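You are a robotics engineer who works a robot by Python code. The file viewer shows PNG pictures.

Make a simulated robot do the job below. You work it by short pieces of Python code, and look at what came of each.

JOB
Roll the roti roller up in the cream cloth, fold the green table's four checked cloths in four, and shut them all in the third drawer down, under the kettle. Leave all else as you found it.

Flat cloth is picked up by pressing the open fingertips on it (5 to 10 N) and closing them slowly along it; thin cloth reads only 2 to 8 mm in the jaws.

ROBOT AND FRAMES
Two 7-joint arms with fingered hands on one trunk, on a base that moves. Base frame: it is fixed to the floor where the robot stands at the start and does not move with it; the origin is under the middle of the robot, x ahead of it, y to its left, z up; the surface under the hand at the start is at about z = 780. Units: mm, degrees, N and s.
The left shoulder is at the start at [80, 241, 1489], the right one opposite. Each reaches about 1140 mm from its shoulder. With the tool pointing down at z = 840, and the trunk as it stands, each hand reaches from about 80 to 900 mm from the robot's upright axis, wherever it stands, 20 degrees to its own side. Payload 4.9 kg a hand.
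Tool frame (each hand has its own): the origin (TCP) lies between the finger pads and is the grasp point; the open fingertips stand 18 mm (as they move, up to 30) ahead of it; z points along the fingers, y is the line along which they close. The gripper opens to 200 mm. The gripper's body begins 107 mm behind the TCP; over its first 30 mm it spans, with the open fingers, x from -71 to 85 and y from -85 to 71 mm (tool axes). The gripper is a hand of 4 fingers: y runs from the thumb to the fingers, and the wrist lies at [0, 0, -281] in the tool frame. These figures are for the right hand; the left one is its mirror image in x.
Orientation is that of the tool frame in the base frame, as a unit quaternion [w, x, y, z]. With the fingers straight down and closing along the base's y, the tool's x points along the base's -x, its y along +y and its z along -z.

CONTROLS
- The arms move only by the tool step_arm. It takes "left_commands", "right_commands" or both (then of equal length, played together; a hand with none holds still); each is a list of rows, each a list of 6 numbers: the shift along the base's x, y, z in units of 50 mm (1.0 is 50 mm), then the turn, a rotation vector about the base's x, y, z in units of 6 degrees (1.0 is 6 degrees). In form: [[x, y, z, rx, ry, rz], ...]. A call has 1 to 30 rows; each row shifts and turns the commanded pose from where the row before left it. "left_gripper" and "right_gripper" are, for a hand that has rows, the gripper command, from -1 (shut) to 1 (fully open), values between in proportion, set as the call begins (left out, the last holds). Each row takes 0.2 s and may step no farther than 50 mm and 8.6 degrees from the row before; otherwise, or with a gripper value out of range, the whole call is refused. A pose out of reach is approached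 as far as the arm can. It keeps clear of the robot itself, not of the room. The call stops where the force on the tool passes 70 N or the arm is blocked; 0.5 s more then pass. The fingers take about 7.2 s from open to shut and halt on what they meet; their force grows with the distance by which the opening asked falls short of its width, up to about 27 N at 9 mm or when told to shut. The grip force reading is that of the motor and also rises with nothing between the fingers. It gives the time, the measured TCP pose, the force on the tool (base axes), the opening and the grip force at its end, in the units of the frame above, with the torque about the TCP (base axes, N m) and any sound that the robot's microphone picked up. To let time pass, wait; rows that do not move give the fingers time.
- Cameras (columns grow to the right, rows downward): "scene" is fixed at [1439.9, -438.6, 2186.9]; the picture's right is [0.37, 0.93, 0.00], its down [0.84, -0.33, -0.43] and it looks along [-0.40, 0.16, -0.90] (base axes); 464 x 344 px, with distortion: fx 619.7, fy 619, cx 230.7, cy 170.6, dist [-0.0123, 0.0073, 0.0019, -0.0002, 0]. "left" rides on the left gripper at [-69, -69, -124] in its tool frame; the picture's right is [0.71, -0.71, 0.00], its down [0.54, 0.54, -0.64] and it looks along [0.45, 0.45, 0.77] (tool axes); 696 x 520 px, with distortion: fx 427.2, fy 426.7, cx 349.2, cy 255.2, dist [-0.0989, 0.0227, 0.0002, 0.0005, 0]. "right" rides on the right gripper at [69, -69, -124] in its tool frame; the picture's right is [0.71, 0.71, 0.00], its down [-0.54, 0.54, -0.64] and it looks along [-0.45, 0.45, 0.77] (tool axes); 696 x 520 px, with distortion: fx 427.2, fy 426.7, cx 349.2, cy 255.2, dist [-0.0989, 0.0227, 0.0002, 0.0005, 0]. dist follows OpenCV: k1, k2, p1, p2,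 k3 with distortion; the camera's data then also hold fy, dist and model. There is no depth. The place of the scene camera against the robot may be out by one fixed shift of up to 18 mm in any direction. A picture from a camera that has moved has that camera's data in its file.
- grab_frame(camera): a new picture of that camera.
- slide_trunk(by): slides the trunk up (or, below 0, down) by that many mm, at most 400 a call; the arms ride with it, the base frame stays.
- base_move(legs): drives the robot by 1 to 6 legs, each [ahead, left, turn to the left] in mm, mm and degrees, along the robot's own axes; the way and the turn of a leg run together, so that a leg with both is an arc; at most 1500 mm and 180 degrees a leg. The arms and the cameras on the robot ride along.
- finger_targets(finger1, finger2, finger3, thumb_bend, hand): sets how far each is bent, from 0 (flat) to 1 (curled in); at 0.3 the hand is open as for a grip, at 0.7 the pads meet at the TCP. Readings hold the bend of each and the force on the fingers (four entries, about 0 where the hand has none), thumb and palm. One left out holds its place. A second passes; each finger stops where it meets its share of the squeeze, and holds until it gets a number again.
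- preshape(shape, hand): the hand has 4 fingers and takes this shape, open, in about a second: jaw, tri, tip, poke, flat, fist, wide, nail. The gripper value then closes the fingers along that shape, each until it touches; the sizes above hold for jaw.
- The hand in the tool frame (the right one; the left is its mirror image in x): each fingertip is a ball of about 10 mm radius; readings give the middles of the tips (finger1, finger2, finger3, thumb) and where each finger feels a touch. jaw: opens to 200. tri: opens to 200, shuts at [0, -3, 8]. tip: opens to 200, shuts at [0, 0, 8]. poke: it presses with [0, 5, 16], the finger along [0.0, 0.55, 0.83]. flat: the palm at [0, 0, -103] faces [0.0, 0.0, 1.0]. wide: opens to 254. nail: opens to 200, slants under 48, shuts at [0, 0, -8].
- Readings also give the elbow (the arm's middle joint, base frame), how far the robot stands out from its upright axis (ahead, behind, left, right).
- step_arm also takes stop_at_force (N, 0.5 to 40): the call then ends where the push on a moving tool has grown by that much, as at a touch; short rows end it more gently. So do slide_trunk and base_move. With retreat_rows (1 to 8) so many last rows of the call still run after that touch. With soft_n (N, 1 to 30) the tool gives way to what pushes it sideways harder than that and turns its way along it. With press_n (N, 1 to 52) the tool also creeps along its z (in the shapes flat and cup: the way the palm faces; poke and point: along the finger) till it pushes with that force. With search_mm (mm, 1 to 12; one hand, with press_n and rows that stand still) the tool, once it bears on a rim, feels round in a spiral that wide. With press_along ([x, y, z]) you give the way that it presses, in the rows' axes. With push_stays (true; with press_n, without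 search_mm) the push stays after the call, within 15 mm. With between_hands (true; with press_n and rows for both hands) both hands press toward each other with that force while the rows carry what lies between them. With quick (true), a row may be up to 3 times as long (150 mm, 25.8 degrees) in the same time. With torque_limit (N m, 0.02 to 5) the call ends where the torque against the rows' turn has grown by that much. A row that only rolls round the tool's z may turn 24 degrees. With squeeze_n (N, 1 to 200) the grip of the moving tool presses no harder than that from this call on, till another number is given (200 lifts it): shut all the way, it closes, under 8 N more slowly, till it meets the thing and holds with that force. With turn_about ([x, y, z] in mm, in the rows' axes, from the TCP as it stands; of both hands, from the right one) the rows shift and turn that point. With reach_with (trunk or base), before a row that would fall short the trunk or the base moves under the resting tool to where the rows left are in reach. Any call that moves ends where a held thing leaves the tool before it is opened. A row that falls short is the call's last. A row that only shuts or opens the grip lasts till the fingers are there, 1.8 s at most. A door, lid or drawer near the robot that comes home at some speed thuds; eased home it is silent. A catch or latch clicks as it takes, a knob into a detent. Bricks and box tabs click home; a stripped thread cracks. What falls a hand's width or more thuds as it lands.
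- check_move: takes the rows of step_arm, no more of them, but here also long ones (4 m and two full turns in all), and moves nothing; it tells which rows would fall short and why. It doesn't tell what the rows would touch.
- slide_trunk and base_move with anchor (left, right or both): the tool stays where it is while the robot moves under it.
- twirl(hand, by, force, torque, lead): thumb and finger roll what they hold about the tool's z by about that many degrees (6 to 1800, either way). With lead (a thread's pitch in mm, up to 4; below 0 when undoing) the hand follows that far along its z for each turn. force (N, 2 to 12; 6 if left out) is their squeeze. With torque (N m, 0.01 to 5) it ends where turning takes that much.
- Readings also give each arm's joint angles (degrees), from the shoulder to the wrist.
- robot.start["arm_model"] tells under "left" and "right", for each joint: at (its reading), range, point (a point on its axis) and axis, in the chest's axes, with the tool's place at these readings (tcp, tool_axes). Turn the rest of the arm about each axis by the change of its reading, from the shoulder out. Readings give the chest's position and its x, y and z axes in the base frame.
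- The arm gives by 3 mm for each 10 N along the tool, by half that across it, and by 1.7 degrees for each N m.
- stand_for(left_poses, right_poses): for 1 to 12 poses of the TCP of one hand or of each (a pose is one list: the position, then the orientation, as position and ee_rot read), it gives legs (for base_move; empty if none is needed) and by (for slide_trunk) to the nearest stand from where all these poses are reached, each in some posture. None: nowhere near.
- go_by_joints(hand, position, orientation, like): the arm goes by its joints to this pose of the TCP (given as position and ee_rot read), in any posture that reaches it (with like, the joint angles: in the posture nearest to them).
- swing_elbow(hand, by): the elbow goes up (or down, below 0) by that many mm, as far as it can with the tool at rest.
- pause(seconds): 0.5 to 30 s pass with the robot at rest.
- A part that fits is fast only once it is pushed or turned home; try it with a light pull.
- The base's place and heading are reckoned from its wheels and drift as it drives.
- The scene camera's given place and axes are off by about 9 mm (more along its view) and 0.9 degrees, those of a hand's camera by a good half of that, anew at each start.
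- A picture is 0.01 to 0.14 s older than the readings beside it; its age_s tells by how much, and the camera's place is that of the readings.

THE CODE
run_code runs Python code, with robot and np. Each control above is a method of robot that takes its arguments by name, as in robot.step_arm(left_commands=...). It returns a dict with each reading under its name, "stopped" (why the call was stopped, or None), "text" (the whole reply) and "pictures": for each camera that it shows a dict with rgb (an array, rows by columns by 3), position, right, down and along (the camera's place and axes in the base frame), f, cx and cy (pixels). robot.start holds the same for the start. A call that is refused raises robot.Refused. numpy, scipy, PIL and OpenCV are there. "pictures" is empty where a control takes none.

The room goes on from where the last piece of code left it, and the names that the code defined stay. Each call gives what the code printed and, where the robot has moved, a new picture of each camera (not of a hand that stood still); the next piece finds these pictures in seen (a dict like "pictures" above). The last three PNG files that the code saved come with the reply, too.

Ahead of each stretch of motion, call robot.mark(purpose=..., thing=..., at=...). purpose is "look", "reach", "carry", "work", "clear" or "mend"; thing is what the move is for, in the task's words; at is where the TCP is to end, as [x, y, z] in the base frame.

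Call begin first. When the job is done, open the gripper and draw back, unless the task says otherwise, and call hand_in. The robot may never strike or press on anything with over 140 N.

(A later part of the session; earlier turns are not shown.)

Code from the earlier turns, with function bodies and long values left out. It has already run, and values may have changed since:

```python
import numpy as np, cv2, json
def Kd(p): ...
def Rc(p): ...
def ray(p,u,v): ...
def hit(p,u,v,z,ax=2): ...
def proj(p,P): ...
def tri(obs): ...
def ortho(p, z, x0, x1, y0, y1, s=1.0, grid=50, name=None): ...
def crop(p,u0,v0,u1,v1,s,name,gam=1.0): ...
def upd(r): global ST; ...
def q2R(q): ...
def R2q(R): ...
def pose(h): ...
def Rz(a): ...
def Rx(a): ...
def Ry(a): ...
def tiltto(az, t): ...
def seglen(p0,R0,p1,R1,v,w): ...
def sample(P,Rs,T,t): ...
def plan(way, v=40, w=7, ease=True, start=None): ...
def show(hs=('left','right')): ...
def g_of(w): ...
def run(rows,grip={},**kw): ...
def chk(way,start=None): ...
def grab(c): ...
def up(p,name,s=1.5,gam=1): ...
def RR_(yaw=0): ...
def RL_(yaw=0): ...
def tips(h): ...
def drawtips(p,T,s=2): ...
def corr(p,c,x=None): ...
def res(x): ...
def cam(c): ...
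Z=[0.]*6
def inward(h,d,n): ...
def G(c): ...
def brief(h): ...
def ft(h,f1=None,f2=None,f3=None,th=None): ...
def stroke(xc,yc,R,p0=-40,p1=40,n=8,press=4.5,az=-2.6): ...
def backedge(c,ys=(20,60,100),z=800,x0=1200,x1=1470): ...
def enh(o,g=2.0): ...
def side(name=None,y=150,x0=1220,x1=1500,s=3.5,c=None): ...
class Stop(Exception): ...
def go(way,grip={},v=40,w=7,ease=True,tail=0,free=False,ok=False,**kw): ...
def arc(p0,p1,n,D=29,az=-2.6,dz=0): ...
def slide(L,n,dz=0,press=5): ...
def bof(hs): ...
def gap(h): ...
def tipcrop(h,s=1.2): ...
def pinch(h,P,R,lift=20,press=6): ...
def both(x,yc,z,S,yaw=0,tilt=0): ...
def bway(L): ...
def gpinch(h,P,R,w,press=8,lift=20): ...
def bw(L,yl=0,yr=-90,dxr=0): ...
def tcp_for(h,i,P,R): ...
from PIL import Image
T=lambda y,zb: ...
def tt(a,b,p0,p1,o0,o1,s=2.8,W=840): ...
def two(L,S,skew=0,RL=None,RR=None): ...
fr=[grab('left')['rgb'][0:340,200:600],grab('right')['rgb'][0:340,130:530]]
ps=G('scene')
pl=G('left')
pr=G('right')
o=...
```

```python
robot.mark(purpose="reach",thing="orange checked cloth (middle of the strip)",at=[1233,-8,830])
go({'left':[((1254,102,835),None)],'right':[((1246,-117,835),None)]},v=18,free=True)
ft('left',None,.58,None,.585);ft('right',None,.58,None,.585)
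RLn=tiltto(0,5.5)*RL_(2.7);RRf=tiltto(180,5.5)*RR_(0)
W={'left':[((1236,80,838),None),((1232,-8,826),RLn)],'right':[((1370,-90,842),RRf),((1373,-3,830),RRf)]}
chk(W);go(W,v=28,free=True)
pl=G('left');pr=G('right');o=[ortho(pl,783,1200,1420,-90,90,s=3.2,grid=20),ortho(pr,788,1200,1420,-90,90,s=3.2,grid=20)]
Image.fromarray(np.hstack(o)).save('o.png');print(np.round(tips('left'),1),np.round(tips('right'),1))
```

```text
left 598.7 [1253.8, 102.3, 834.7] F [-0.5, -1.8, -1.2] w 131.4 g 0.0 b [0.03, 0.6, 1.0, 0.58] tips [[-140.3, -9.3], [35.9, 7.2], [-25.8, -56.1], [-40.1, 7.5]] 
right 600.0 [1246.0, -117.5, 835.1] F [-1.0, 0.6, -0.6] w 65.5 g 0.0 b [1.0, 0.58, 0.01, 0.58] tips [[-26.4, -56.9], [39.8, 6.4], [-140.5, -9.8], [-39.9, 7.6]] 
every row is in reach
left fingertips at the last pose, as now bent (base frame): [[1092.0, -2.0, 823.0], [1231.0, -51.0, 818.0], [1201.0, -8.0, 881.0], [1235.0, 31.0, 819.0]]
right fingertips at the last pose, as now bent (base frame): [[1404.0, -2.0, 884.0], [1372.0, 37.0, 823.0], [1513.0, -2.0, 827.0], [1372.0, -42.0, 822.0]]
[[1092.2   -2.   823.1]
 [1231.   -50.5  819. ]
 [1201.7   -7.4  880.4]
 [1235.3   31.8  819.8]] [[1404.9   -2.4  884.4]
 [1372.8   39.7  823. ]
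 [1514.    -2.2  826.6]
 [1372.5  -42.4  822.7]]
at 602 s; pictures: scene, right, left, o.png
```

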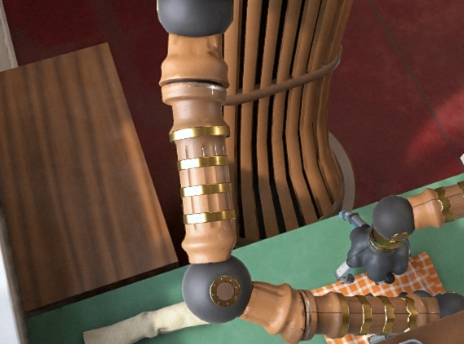

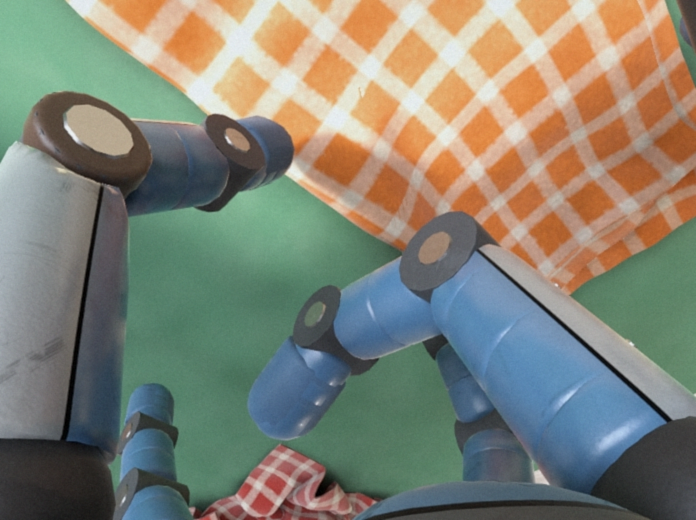

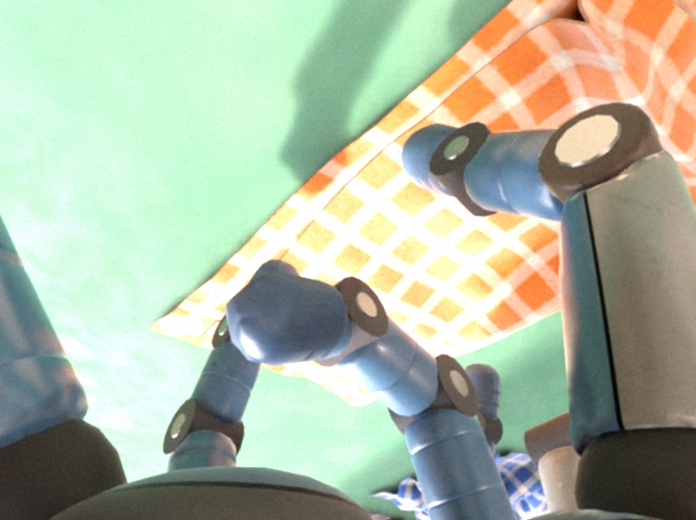

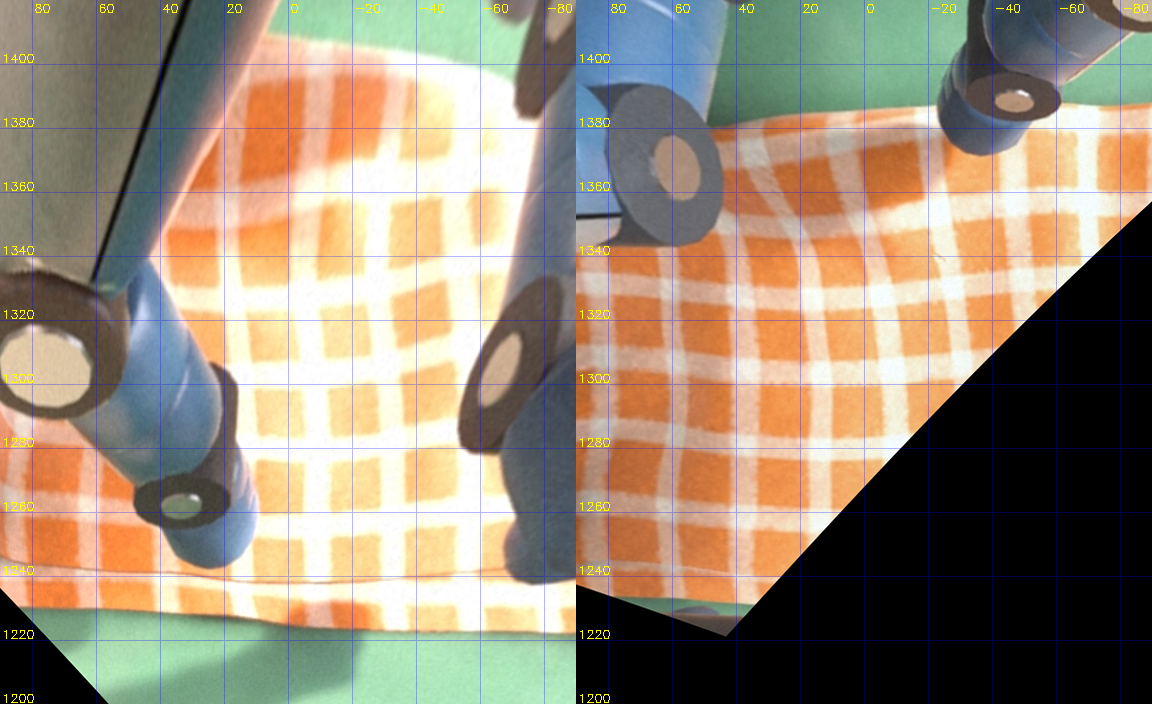

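```python
robot.mark(purpose="work",thing="orange checked cloth (pinch the middle line)",at=[1232,-7,800])
go({'left':[((1232,-6,799.5),None)],'right':[((1370,-3,800.5),None)]},v=12,free=True)
run({'left':[Z]*3,'right':[Z]*3},press_n=4);brief('left');brief('right')
a=[tipcrop('left')];b=[tipcrop('right')]
ft('left',None,.68,None,.68);a.append(tipcrop('left'))
ft('right',None,.68,None,.68);b.append(tipcrop('right'))
Image.fromarray(np.hstack(a+b)).save('o.png')
```

```text
left 604.3 [1231.3, -6.0, 799.9] F [1.4, -1.3, 4.2] w 131.4 g 0.1 b [0.03, 0.57, 1.0, 0.58] tips [[-140.3, -9.3], [42.3, 7.7], [-25.8, -56.1], [-40.1, 7.5]] 
right 604.3 [1370.2, -2.9, 799.7] F [-0.9, -1.4, 3.6] w 65.5 g 0.1 b [1.0, 0.58, 0.01, 0.58] tips [[-26.4, -56.9], [41.0, 7.4], [-140.5, -9.8], [-39.9, 7.6]] 
left 605.6 [1231.8, -7.3, 801.3] F [-0.7, -4.1, 8.2] w 126.4 g 4.1 b [0.03, 0.65, 1.0, 0.69] tips [[-140.3, -9.3], [20.8, 8.7], [-25.8, -56.1], [-9.6, 6.6]] 
right 607.4 [1369.7, -1.6, 800.7] F [-0.6, 2.4, 6.9] w 51.1 g 0.4 b [1.0, 0.66, 0.01, 0.72] tips [[-26.4, -56.9], [18.8, 8.7], [-140.5, -9.8], [-5.4, 3.5]]
at 608 s; pictures: scene, right, left, o.png
```

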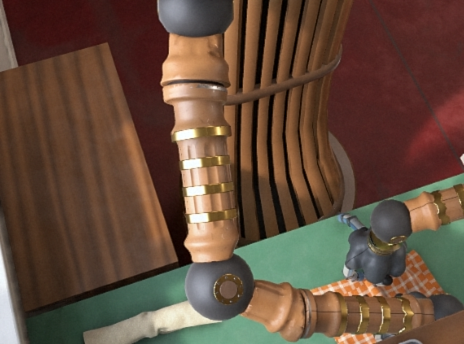

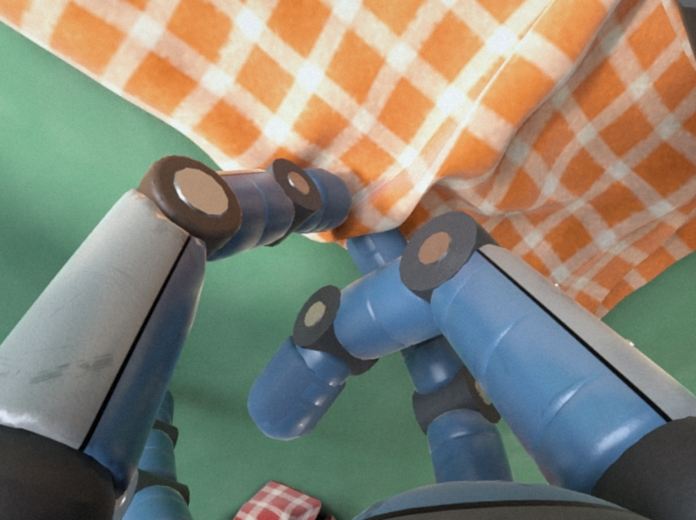

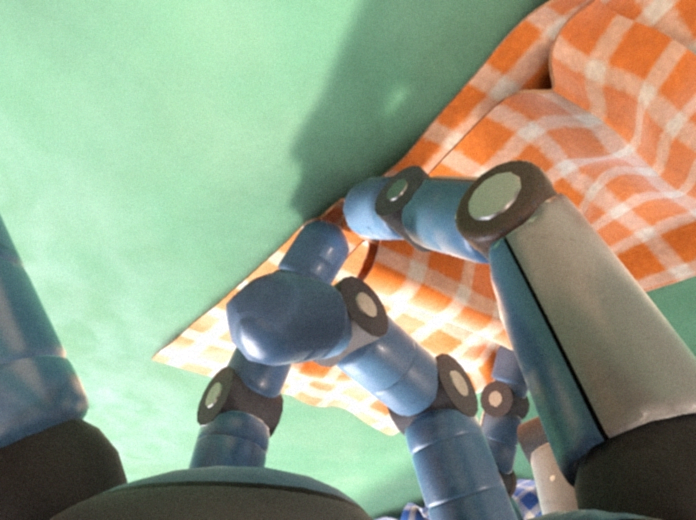

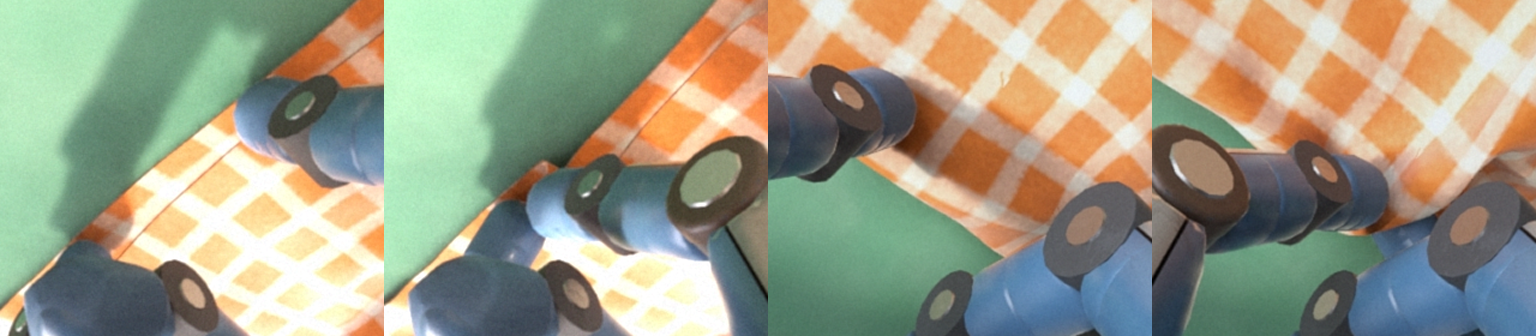

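```python
pl=G('left');pr=G('right');ps=G('scene')
Image.fromarray(cv2.resize(pl['rgb'][110:360,230:530],None,fx=3.6,fy=3.6,interpolation=cv2.INTER_CUBIC)).save('c.png')
o=[ortho(p,783,1190,1420,-170,170,s=1.8,grid=20) for p in (pl,pr,ps)]
Image.fromarray(np.hstack(o)).save('o.png')
```

```text
at 608 s; pictures: c.png, o.png
```

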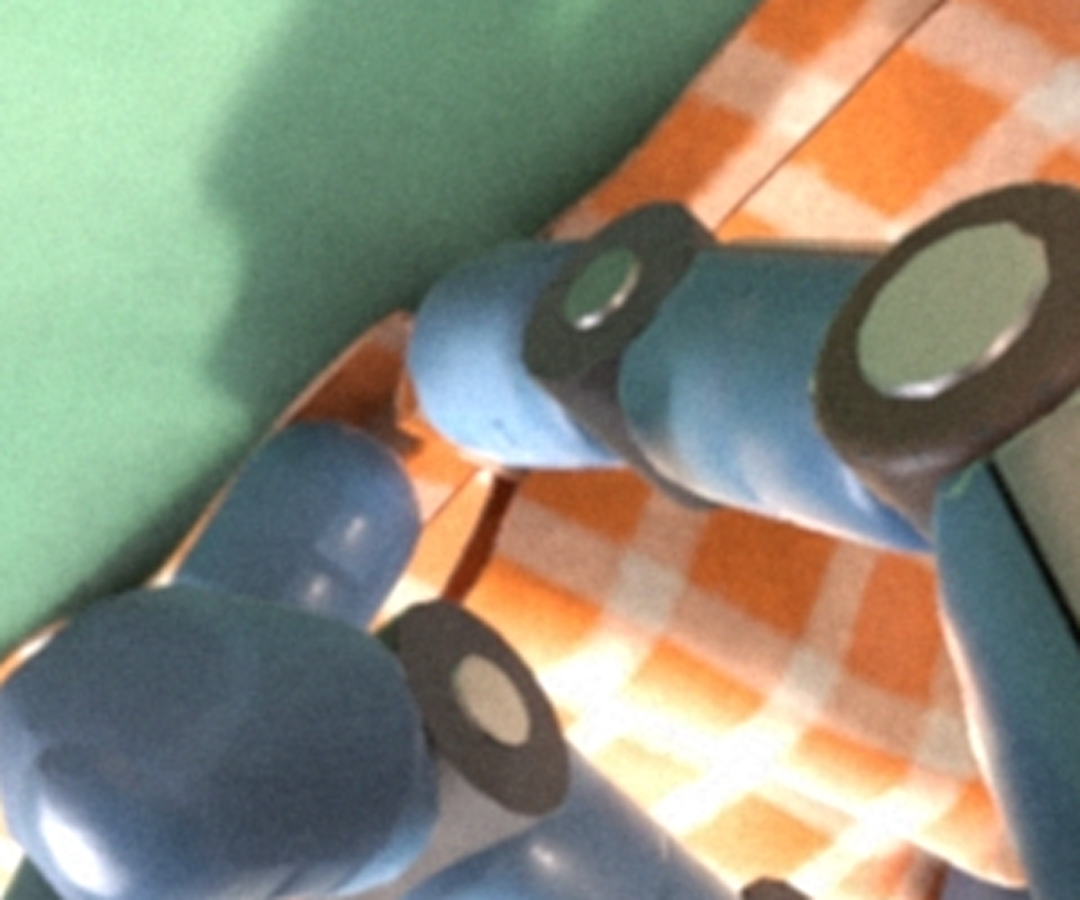

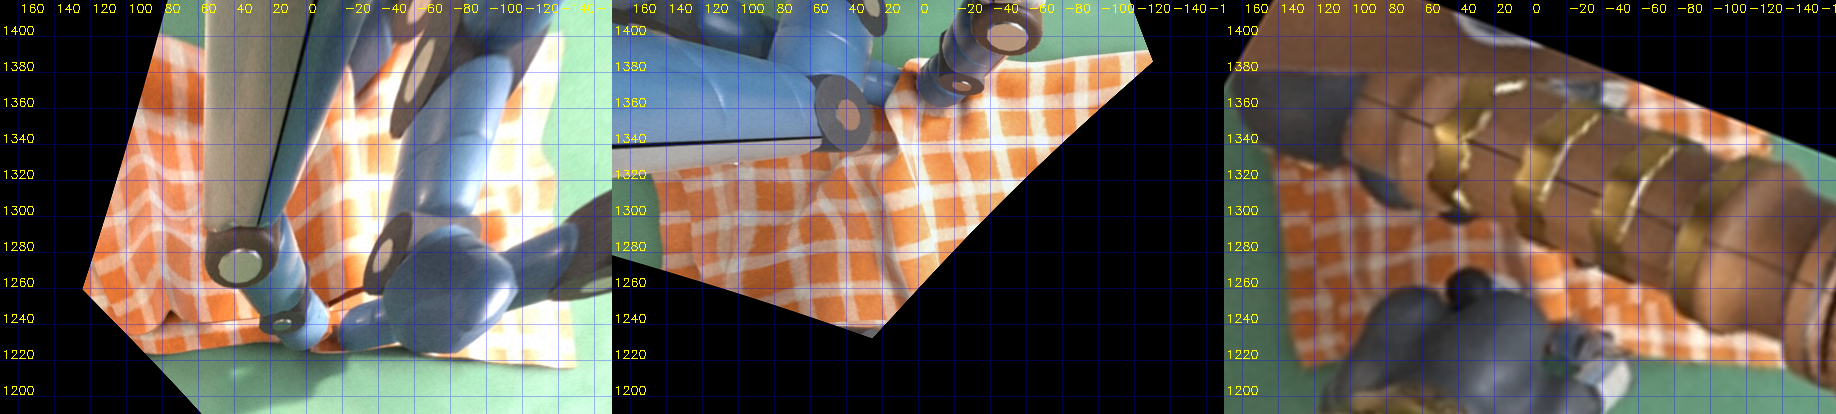

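```python
ft('left',None,.77,None,.77);ft('right',None,.77,None,.77);print(gap('left'),gap('right'));a=[tipcrop('left')]
go({'left':[((1232,-6,828),None)],'right':[((1370,-3,829),None)]},v=12,free=True);print(gap('left'),gap('right'));a.append(tipcrop('left'))
Image.fromarray(np.hstack(a)).save('o.png')
```

```text
left 609.4 [1231.6, -6.2, 798.8] F [-0.2, -0.8, 0.3] w 125.3 g 0.1 b [0.03, 0.69, 1.0, 0.74] tips [[-140.3, -9.3], [13.8, 6.0], [-25.8, -56.1], [1.0, 1.2]] 
right 610.3 [1369.6, -3.5, 799.3] F [-0.7, -1.0, 0.8] w 52.9 g 0.1 b [1.0, 0.69, 0.01, 0.7] tips [[-26.4, -56.9], [12.8, 6.9], [-140.5, -9.8], [-6.4, 4.9]] 
13.688316185711082 19.306216615380656
13.688316185711082 19.306216615380656
at 612 s; pictures: scene, right, left, o.png
```

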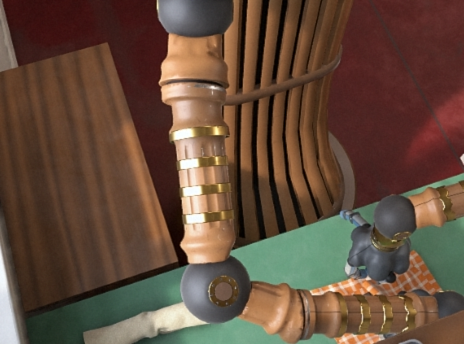

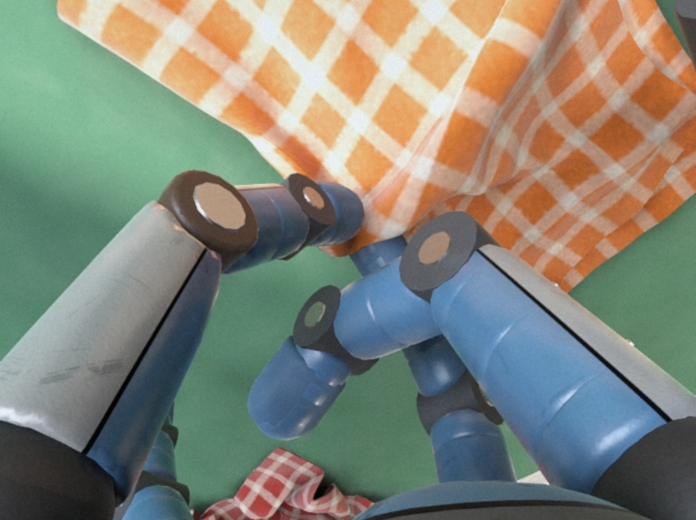

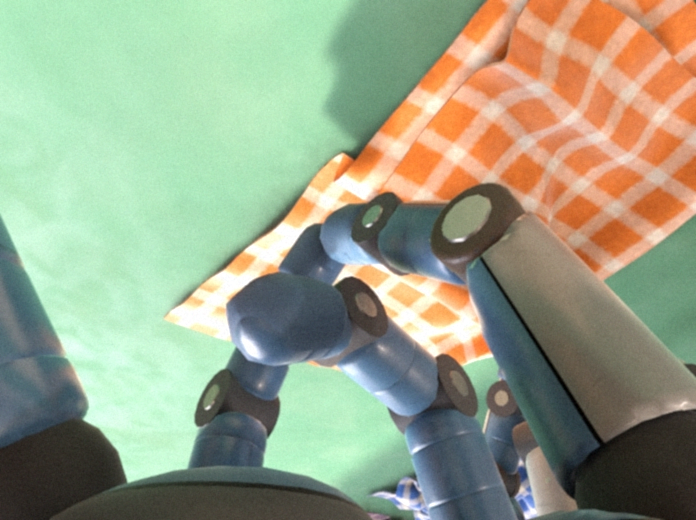

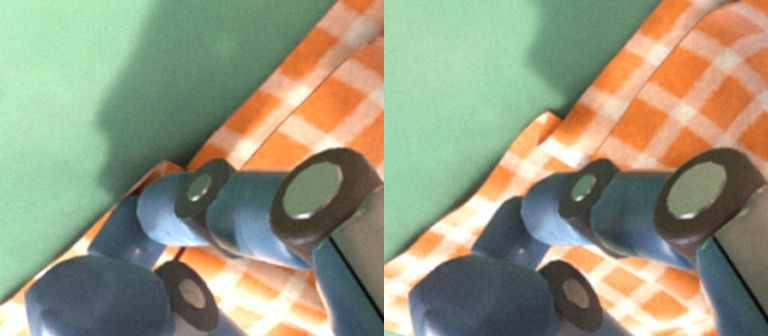

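```python
robot.mark(purpose="mend",thing="orange checked cloth (near end of the middle line)",at=[1232,-6,828])
ft('left',None,.62,None,.62)
go({'right':[((1362,-4,865),tiltto(180,12)*RR_(0))]},v=15,free=True)
pl=G('left');pr=G('right');ps=G('scene')
Image.fromarray(cv2.resize(pl['rgb'][60:360,200:560],None,fx=3,fy=3,interpolation=cv2.INTER_CUBIC)).save('c.png')
o=[ortho(p,783,1190,1420,-170,170,s=1.8,grid=20) for p in (pl,pr,ps)]
Image.fromarray(np.hstack(o)).save('o.png')
```

```text
left 613.2 [1232.3, -6.0, 828.1] F [0.7, -1.4, -0.4] w 128.2 g 0.1 b [0.03, 0.62, 1.0, 0.62] tips [[-140.3, -9.3], [29.8, 8.2], [-25.8, -56.1], [-26.0, 6.7]]
at 615 s; pictures: scene, right, left, c.png, o.png
```

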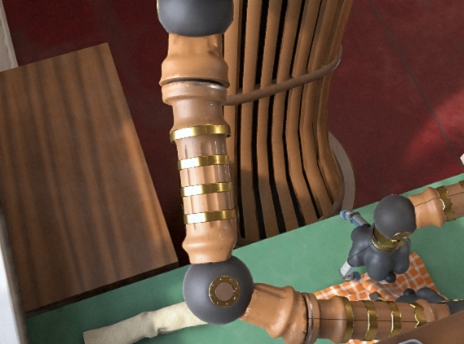

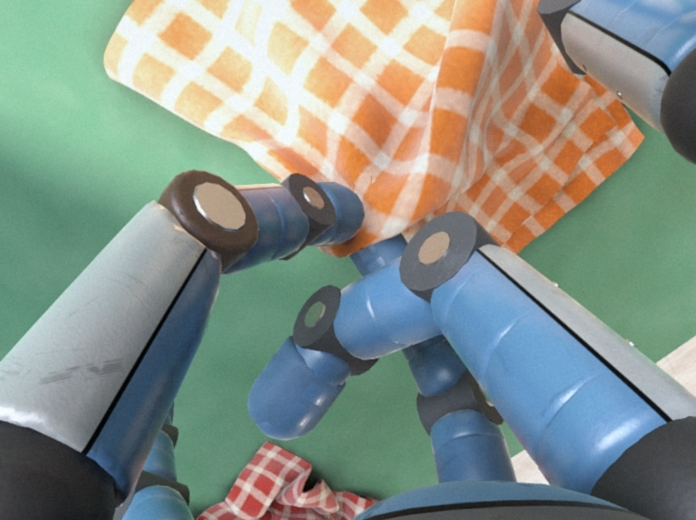

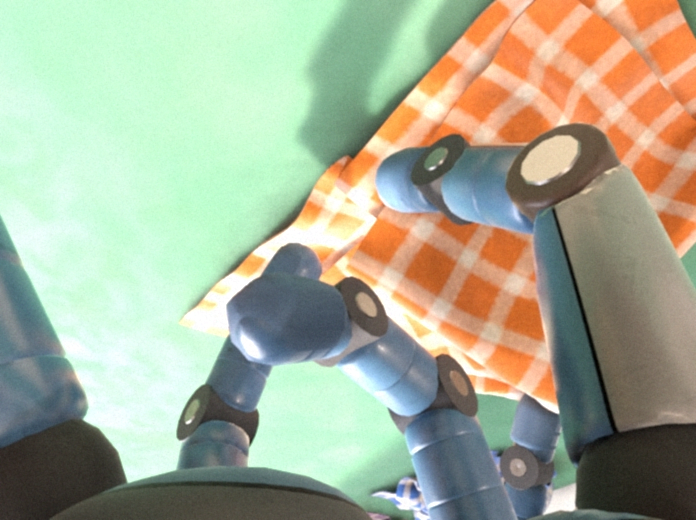

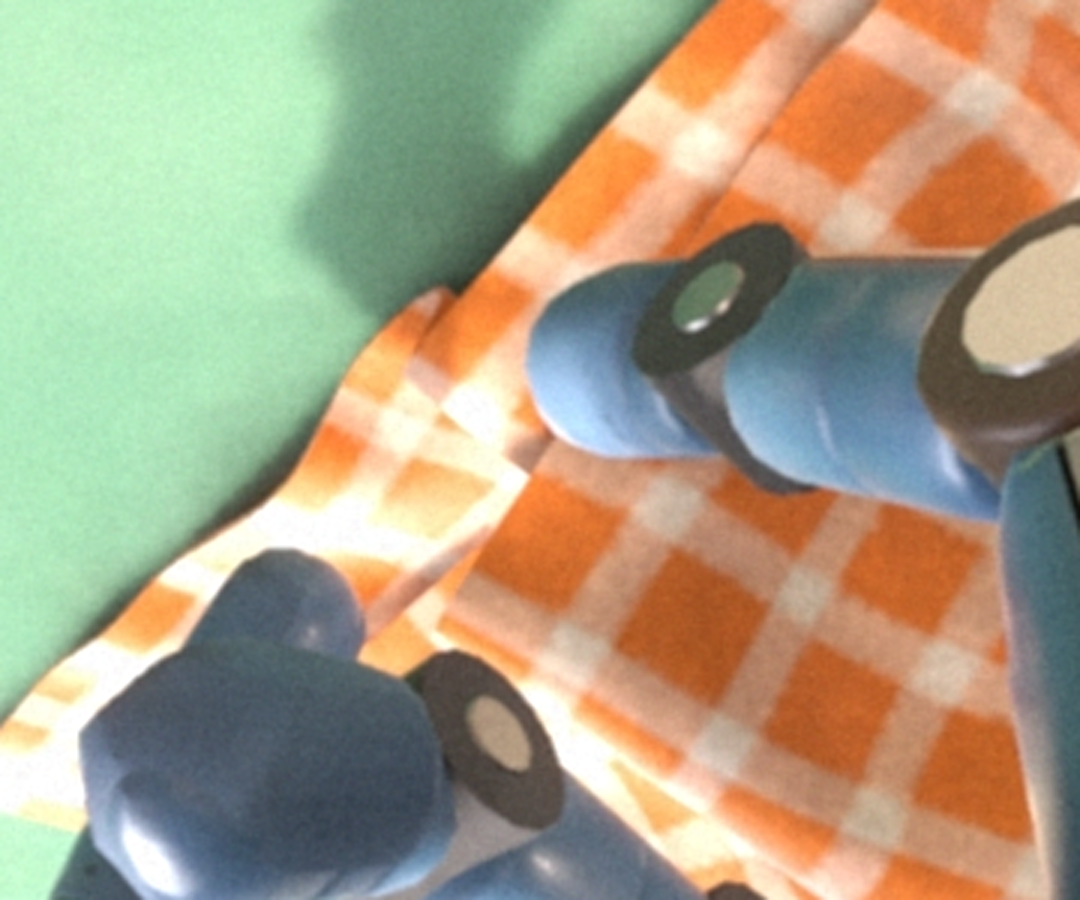

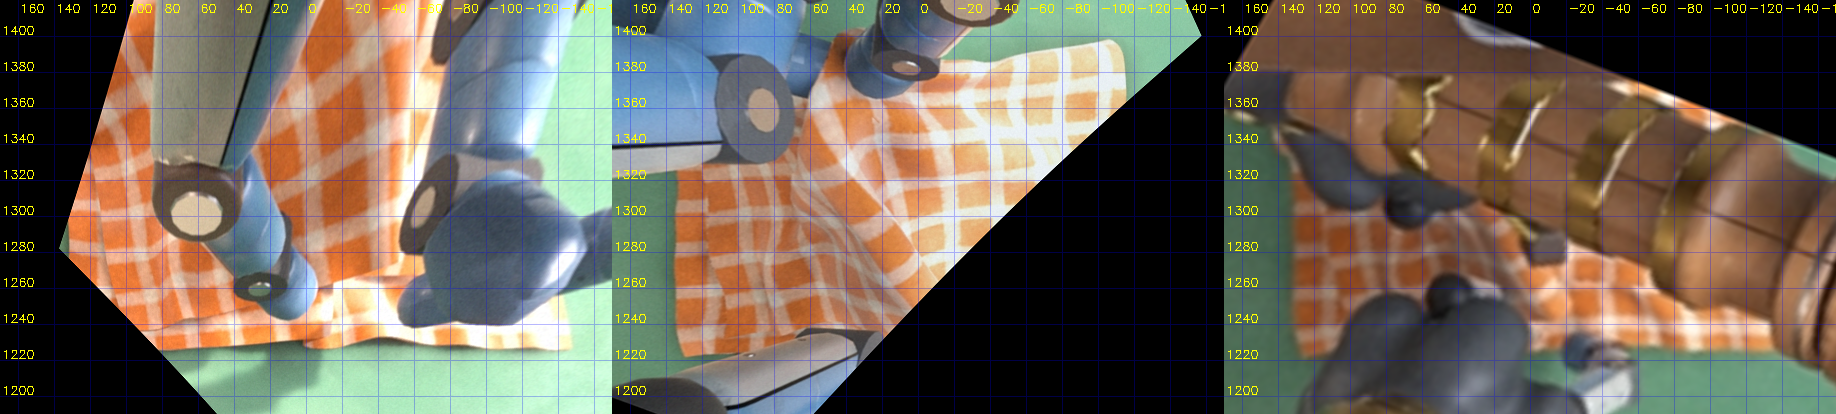

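```python
Rt=tiltto(-90,1.5)*tiltto(0,5.5)*RL_(0)
go({'left':[((1237,-6,800),Rt)]},v=12,free=True)
run({'left':[Z]*3},press_n=5);brief('left');print(np.round(tips('left'),1));a=[tipcrop('left')]
ft('left',None,.68,None,None);a.append(tipcrop('left'))
ft('left',None,None,None,.68);a.append(tipcrop('left'));print(np.round(tips('left'),1))
Image.fromarray(np.hstack(a)).save('o.png')
```

```text
left 616.6 [1237.0, -6.2, 799.6] F [0.0, -1.0, 3.1] w 128.5 g 0.1 b [0.03, 0.62, 1.0, 0.62] tips [[-140.3, -9.3], [29.8, 8.2], [-25.8, -56.1], [-27.3, 7.0]] 
[[1096.5   -5.8  795.4]
 [1237.8  -36.2  792.2]
 [1205.9   -4.8  853. ]
 [1237.5   20.9  791.9]]
left 617.9 [1236.3, -10.0, 802.5] F [-0.1, -7.4, 9.1] w 128.5 g 0.1 b [0.03, 0.64, 1.0, 0.62] tips [[-140.3, -9.3], [22.5, 11.0], [-25.8, -56.1], [-27.3, 7.0]] 
left 619.3 [1236.9, -6.8, 799.0] F [0.0, -1.3, 3.1] w 126.0 g 0.0 b [0.03, 0.69, 1.0, 0.7] tips [[-140.3, -9.3], [13.8, 7.2], [-25.8, -56.1], [-10.8, 5.9]] 
[[1096.4   -6.1  794.8]
 [1238.6  -20.8  792.3]
 [1205.8   -5.4  852.4]
 [1236.9    3.8  792.8]]
at 619 s; pictures: scene, left, o.png
```

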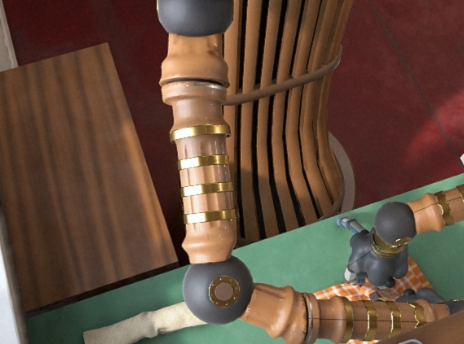

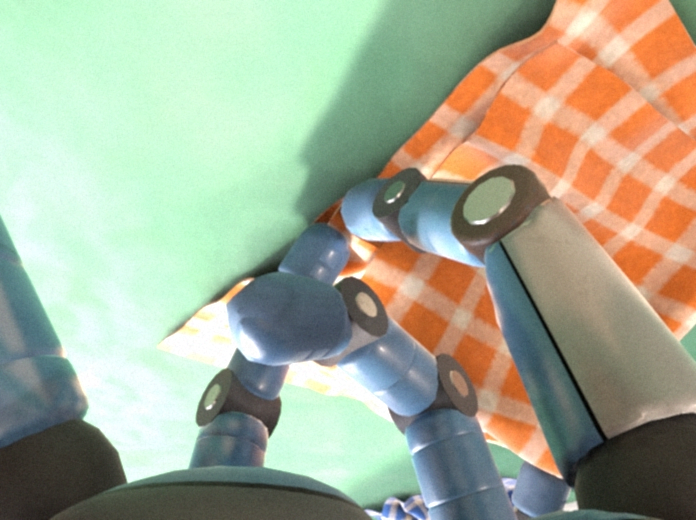

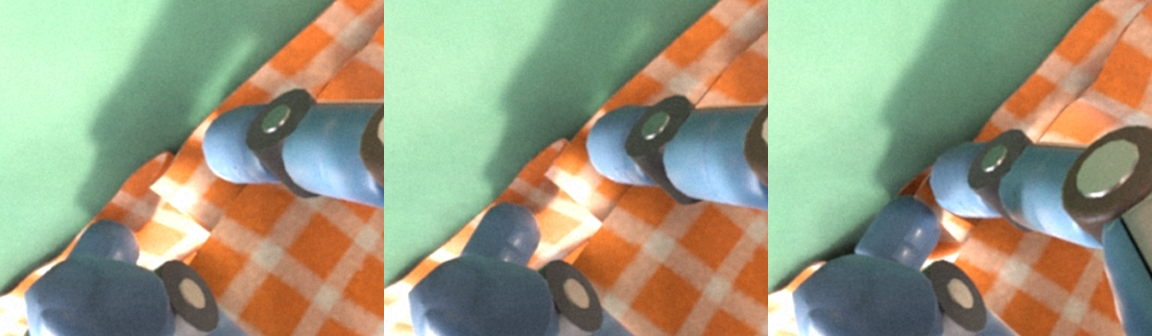

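```python
pl=G('left')
Image.fromarray(cv2.resize(pl['rgb'][130:330,250:490],None,fx=4.5,fy=4.5,interpolation=cv2.INTER_CUBIC)).save('c.png')
o=[ortho(p,783,1190,1320,-170,170,s=3,grid=20) for p in (pl,G('scene'))]
Image.fromarray(np.vstack(o)).save('o.png')
```

```text
at 619 s; pictures: c.png, o.png
```

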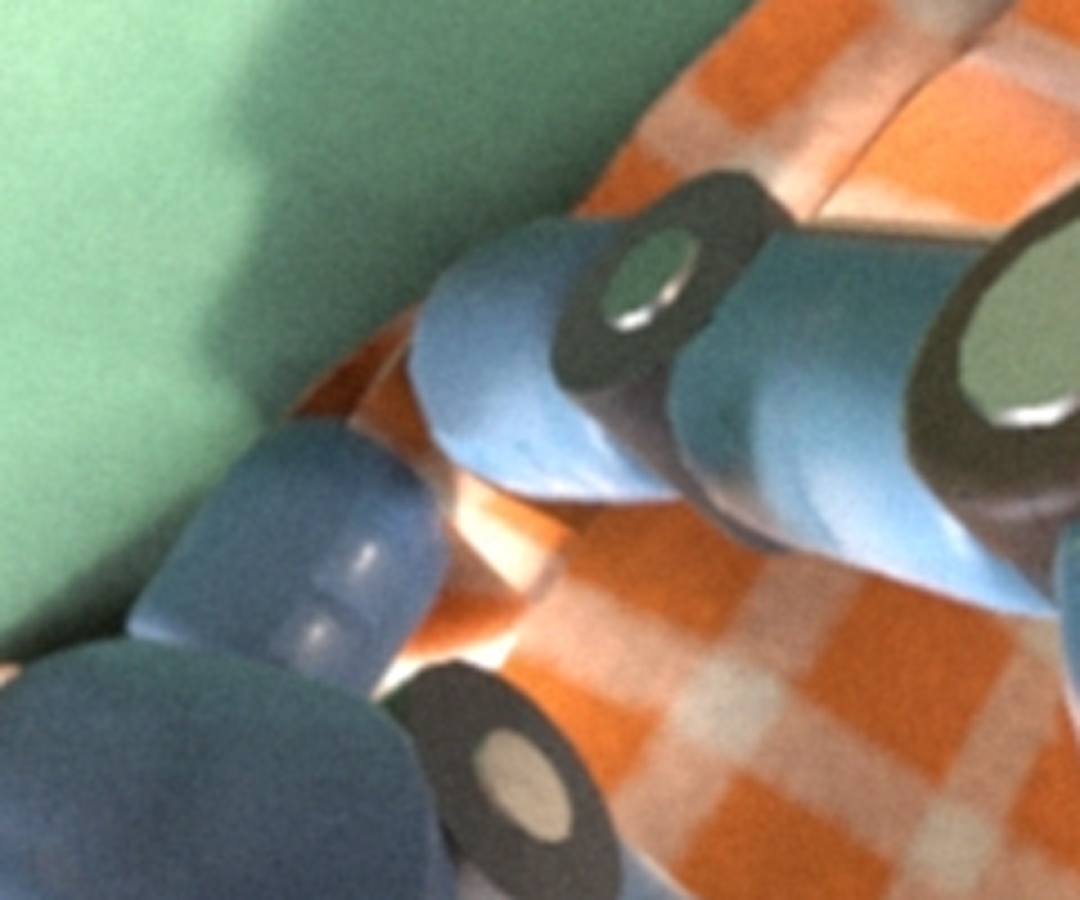

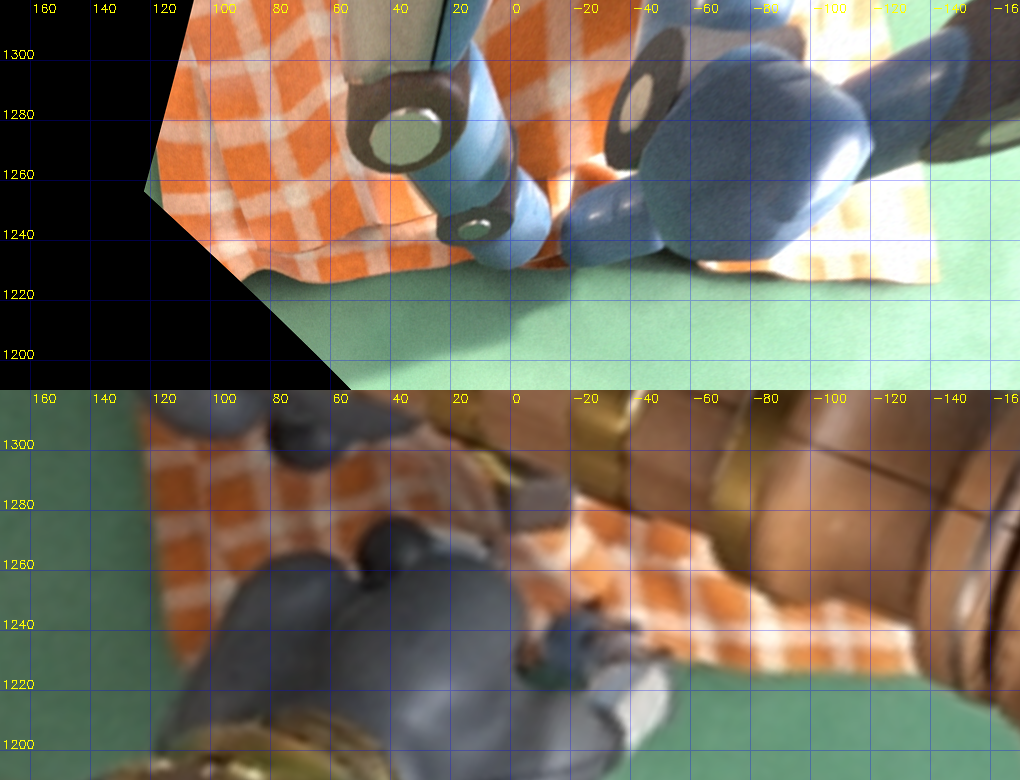

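```python
ft('left',None,.685,None,.52)
upd(robot.pause(seconds=.5));brief('left');print(np.round(tips('left'),1))
pl=G('left')
Image.fromarray(cv2.resize(pl['rgb'][60:330,250:560],None,fx=3.5,fy=3.5,interpolation=cv2.INTER_CUBIC)).save('c.png')
o=[ortho(p,783,1190,1320,-170,170,s=3,grid=20) for p in (pl,G('scene'))]
Image.fromarray(np.vstack(o)).save('o.png')
```

```text
left 620.8 [1237.0, -6.3, 799.2] F [0.0, -2.9, 4.4] w 133.2 g 0.1 b [0.03, 0.68, 1.0, 0.54] tips [[-140.3, -9.3], [13.9, 8.1], [-25.8, -56.1], [-45.9, 6.1]] 
left 621.5 [1236.8, -7.1, 799.7] F [0.1, -3.7, 4.7] w 134.3 g 0.0 b [0.03, 0.68, 1.0, 0.53] tips [[-140.3, -9.3], [13.9, 8.1], [-25.8, -56.1], [-49.9, 7.6]] 
[[1096.3   -6.4  795.5]
 [1238.   -21.2  792. ]
 [1205.7   -5.9  853.1]
 [1237.6   42.6  791. ]]
at 622 s; pictures: scene, left, c.png, o.png
```

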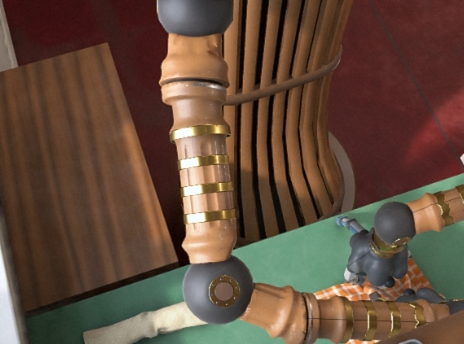

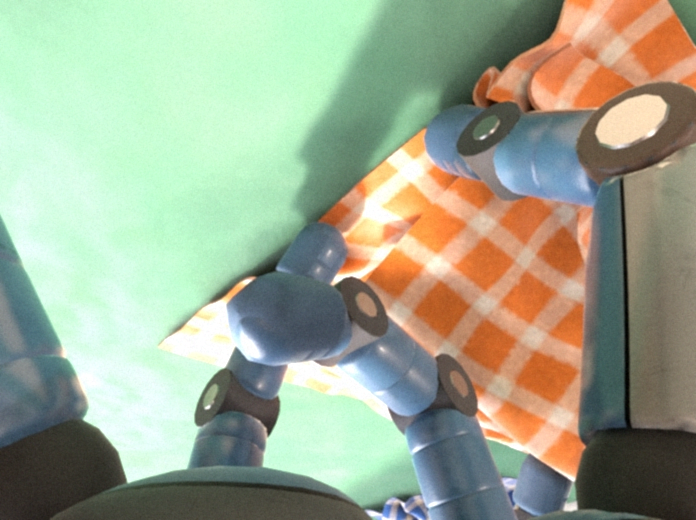

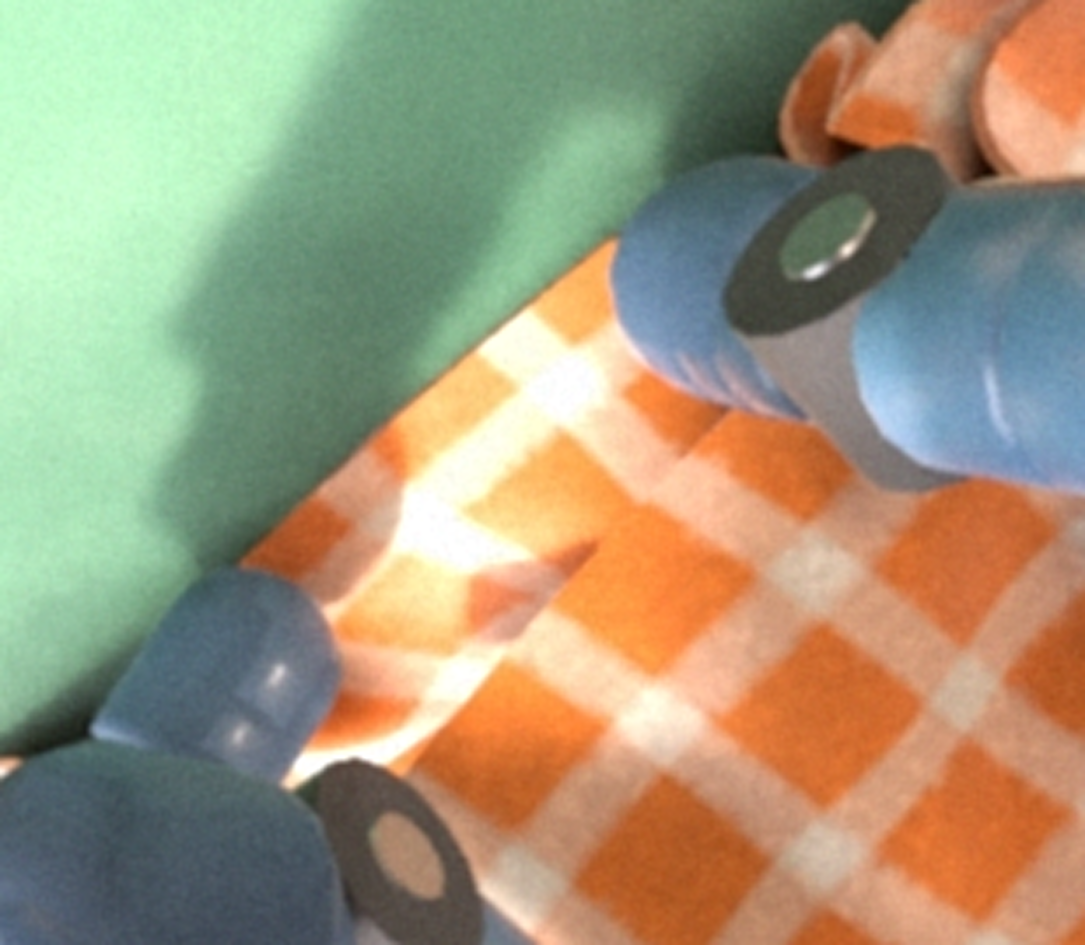

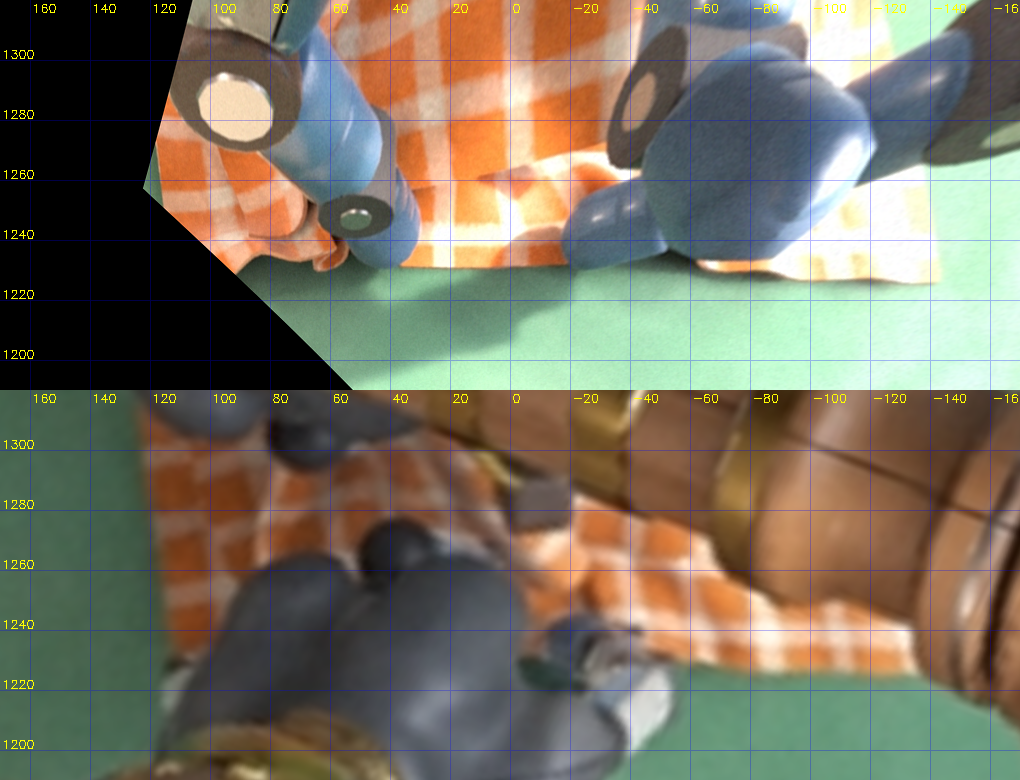

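```python
Rt=tiltto(0,5.5)*RL_(0)
go({'left':[((1238,-8,808),Rt),((1243,-16,808),None)]},v=8,free=True)
ft('left',None,.68,None,.53)
go({'left':[((1243,-16,799.5),None)]},v=8,free=True)
run({'left':[Z]*2},press_n=5);brief('left');print(np.round(tips('left'),1));a=[tipcrop('left')]
ft('left',None,None,None,.68);a.append(tipcrop('left'))
upd(robot.pause(seconds=.5));a.append(tipcrop('left'));print(np.round(tips('left'),1))
Image.fromarray(np.hstack(a)).save('o.png')
pl=G('left')
Image.fromarray(cv2.resize(pl['rgb'][130:330,250:490],None,fx=4.5,fy=4.5,interpolation=cv2.INTER_CUBIC)).save('c.png')
```

```text
left 623.9 [1243.0, -16.2, 807.9] F [0.6, 0.2, 0.0] w 135.4 g 0.1 b [0.03, 0.68, 1.0, 0.53] tips [[-140.3, -9.3], [14.5, 7.5], [-25.8, -56.1], [-52.8, 8.1]] 
left 625.7 [1242.8, -15.6, 799.6] F [0.6, -0.9, 4.4] w 135.7 g 0.1 b [0.03, 0.68, 1.0, 0.52] tips [[-140.3, -9.3], [14.5, 7.5], [-25.8, -56.1], [-52.8, 8.1]] 
[[1102.3  -15.2  795.4]
 [1243.9  -30.1  792.2]
 [1211.7  -15.5  853. ]
 [1243.5   37.2  791.4]]
left 627.0 [1242.3, -11.1, 806.4] F [-3.5, 10.6, 23.1] w 134.6 g 3.7 b [0.03, 0.68, 1.0, 0.64] tips [[-140.3, -9.3], [14.5, 7.5], [-25.8, -56.1], [-44.8, 17.4]] 
[[1101.9  -11.3  802. ]
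 [1243.6  -24.9  798.1]
 [1211.3  -13.3  859.5]
 [1244.3   34.8  790.9]]
at 627 s; pictures: scene, left, o.png, c.png
```

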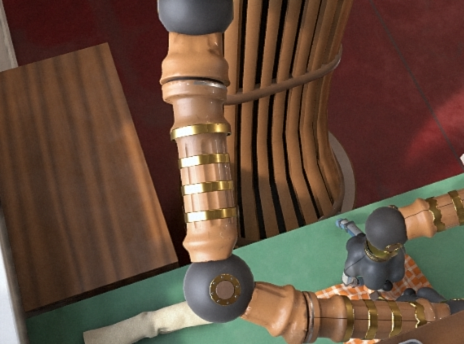

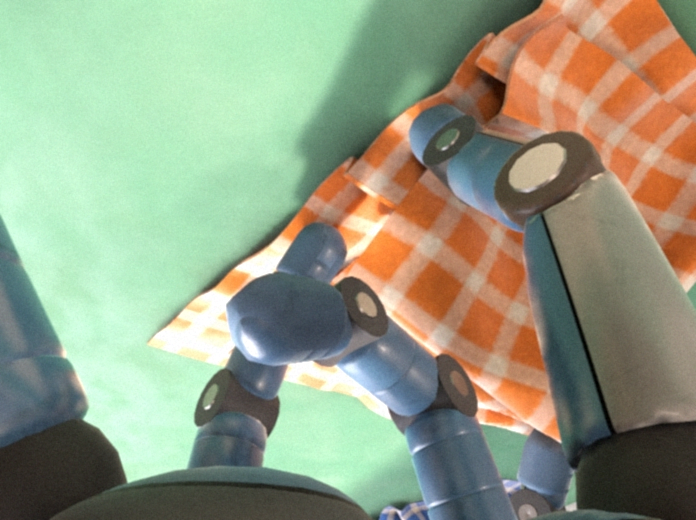

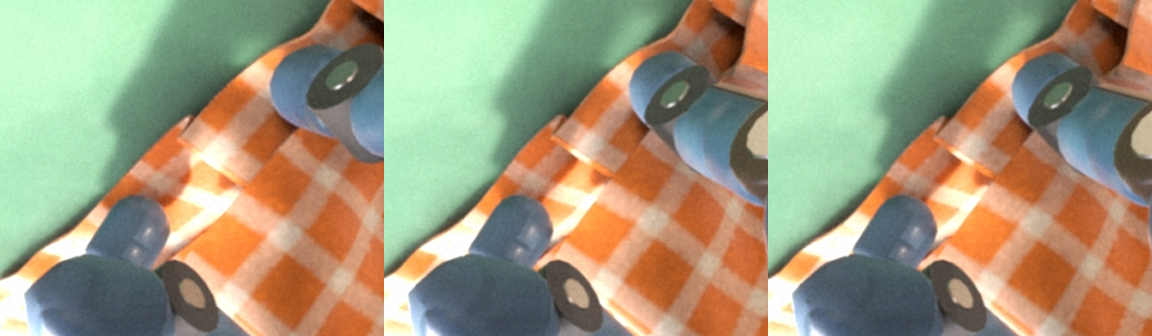

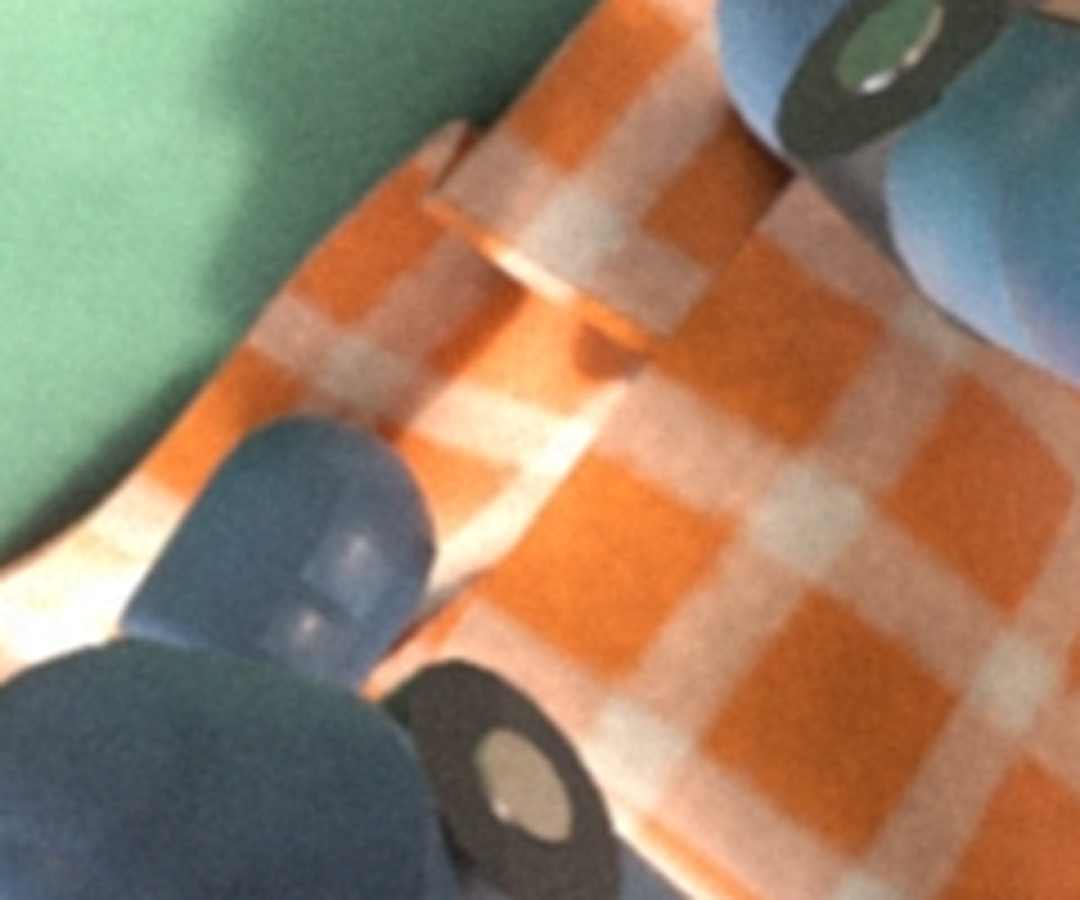

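```python
plA=pl
ft('left',None,None,None,.56)
go({'left':[((1240,-18,806),Rt)]},v=6,free=True);brief('left')
plB=G('left')
for z in (786,790,794): print(z,hit(plA,345.6,175.6,z),hit(plA,395.6,206.7,z))
print('lower fold',hit(plA,250+460/4.5,130+122/4.5,783))
Image.fromarray(cv2.resize(plB['rgb'][100:330,250:490],None,fx=4.5,fy=4.5,interpolation=cv2.INTER_CUBIC)).save('c.png');print(np.round(tips('left'),1))
o=[ortho(p,790,1200,1300,-70,70,s=6,grid=10) for p in (plB,)]
Image.fromarray(np.vstack(o)).save('o.png')
```

```text
left 628.7 [1242.8, -18.6, 803.0] F [-2.2, -6.0, 13.9] w 140.4 g 2.2 b [0.03, 0.68, 1.0, 0.53] tips [[-140.3, -9.3], [14.5, 7.5], [-25.8, -56.1], [-64.2, 12.5]] 
left 630.5 [1240.2, -18.2, 806.2] F [0.8, -1.7, -0.3] w 132.8 g 0.1 b [0.03, 0.68, 1.0, 0.56] tips [[-140.3, -9.3], [14.5, 7.5], [-25.8, -56.1], [-45.0, 7.3]] 
786 [1232.6   -0.2  786. ] [1258.3    3.   786. ]
790 [1230.6    1.3  790. ] [1255.6    4.4  790. ]
794 [1228.6    2.7  794. ] [1252.8    5.8  794. ]
lower fold [1230.3    6.1  783. ]
[[1099.7  -18.1  801.4]
 [1241.3  -32.7  798.8]
 [1208.9  -18.1  859.4]
 [1240.6   26.8  798.7]]
at 631 s; pictures: scene, left, c.png, o.png
```

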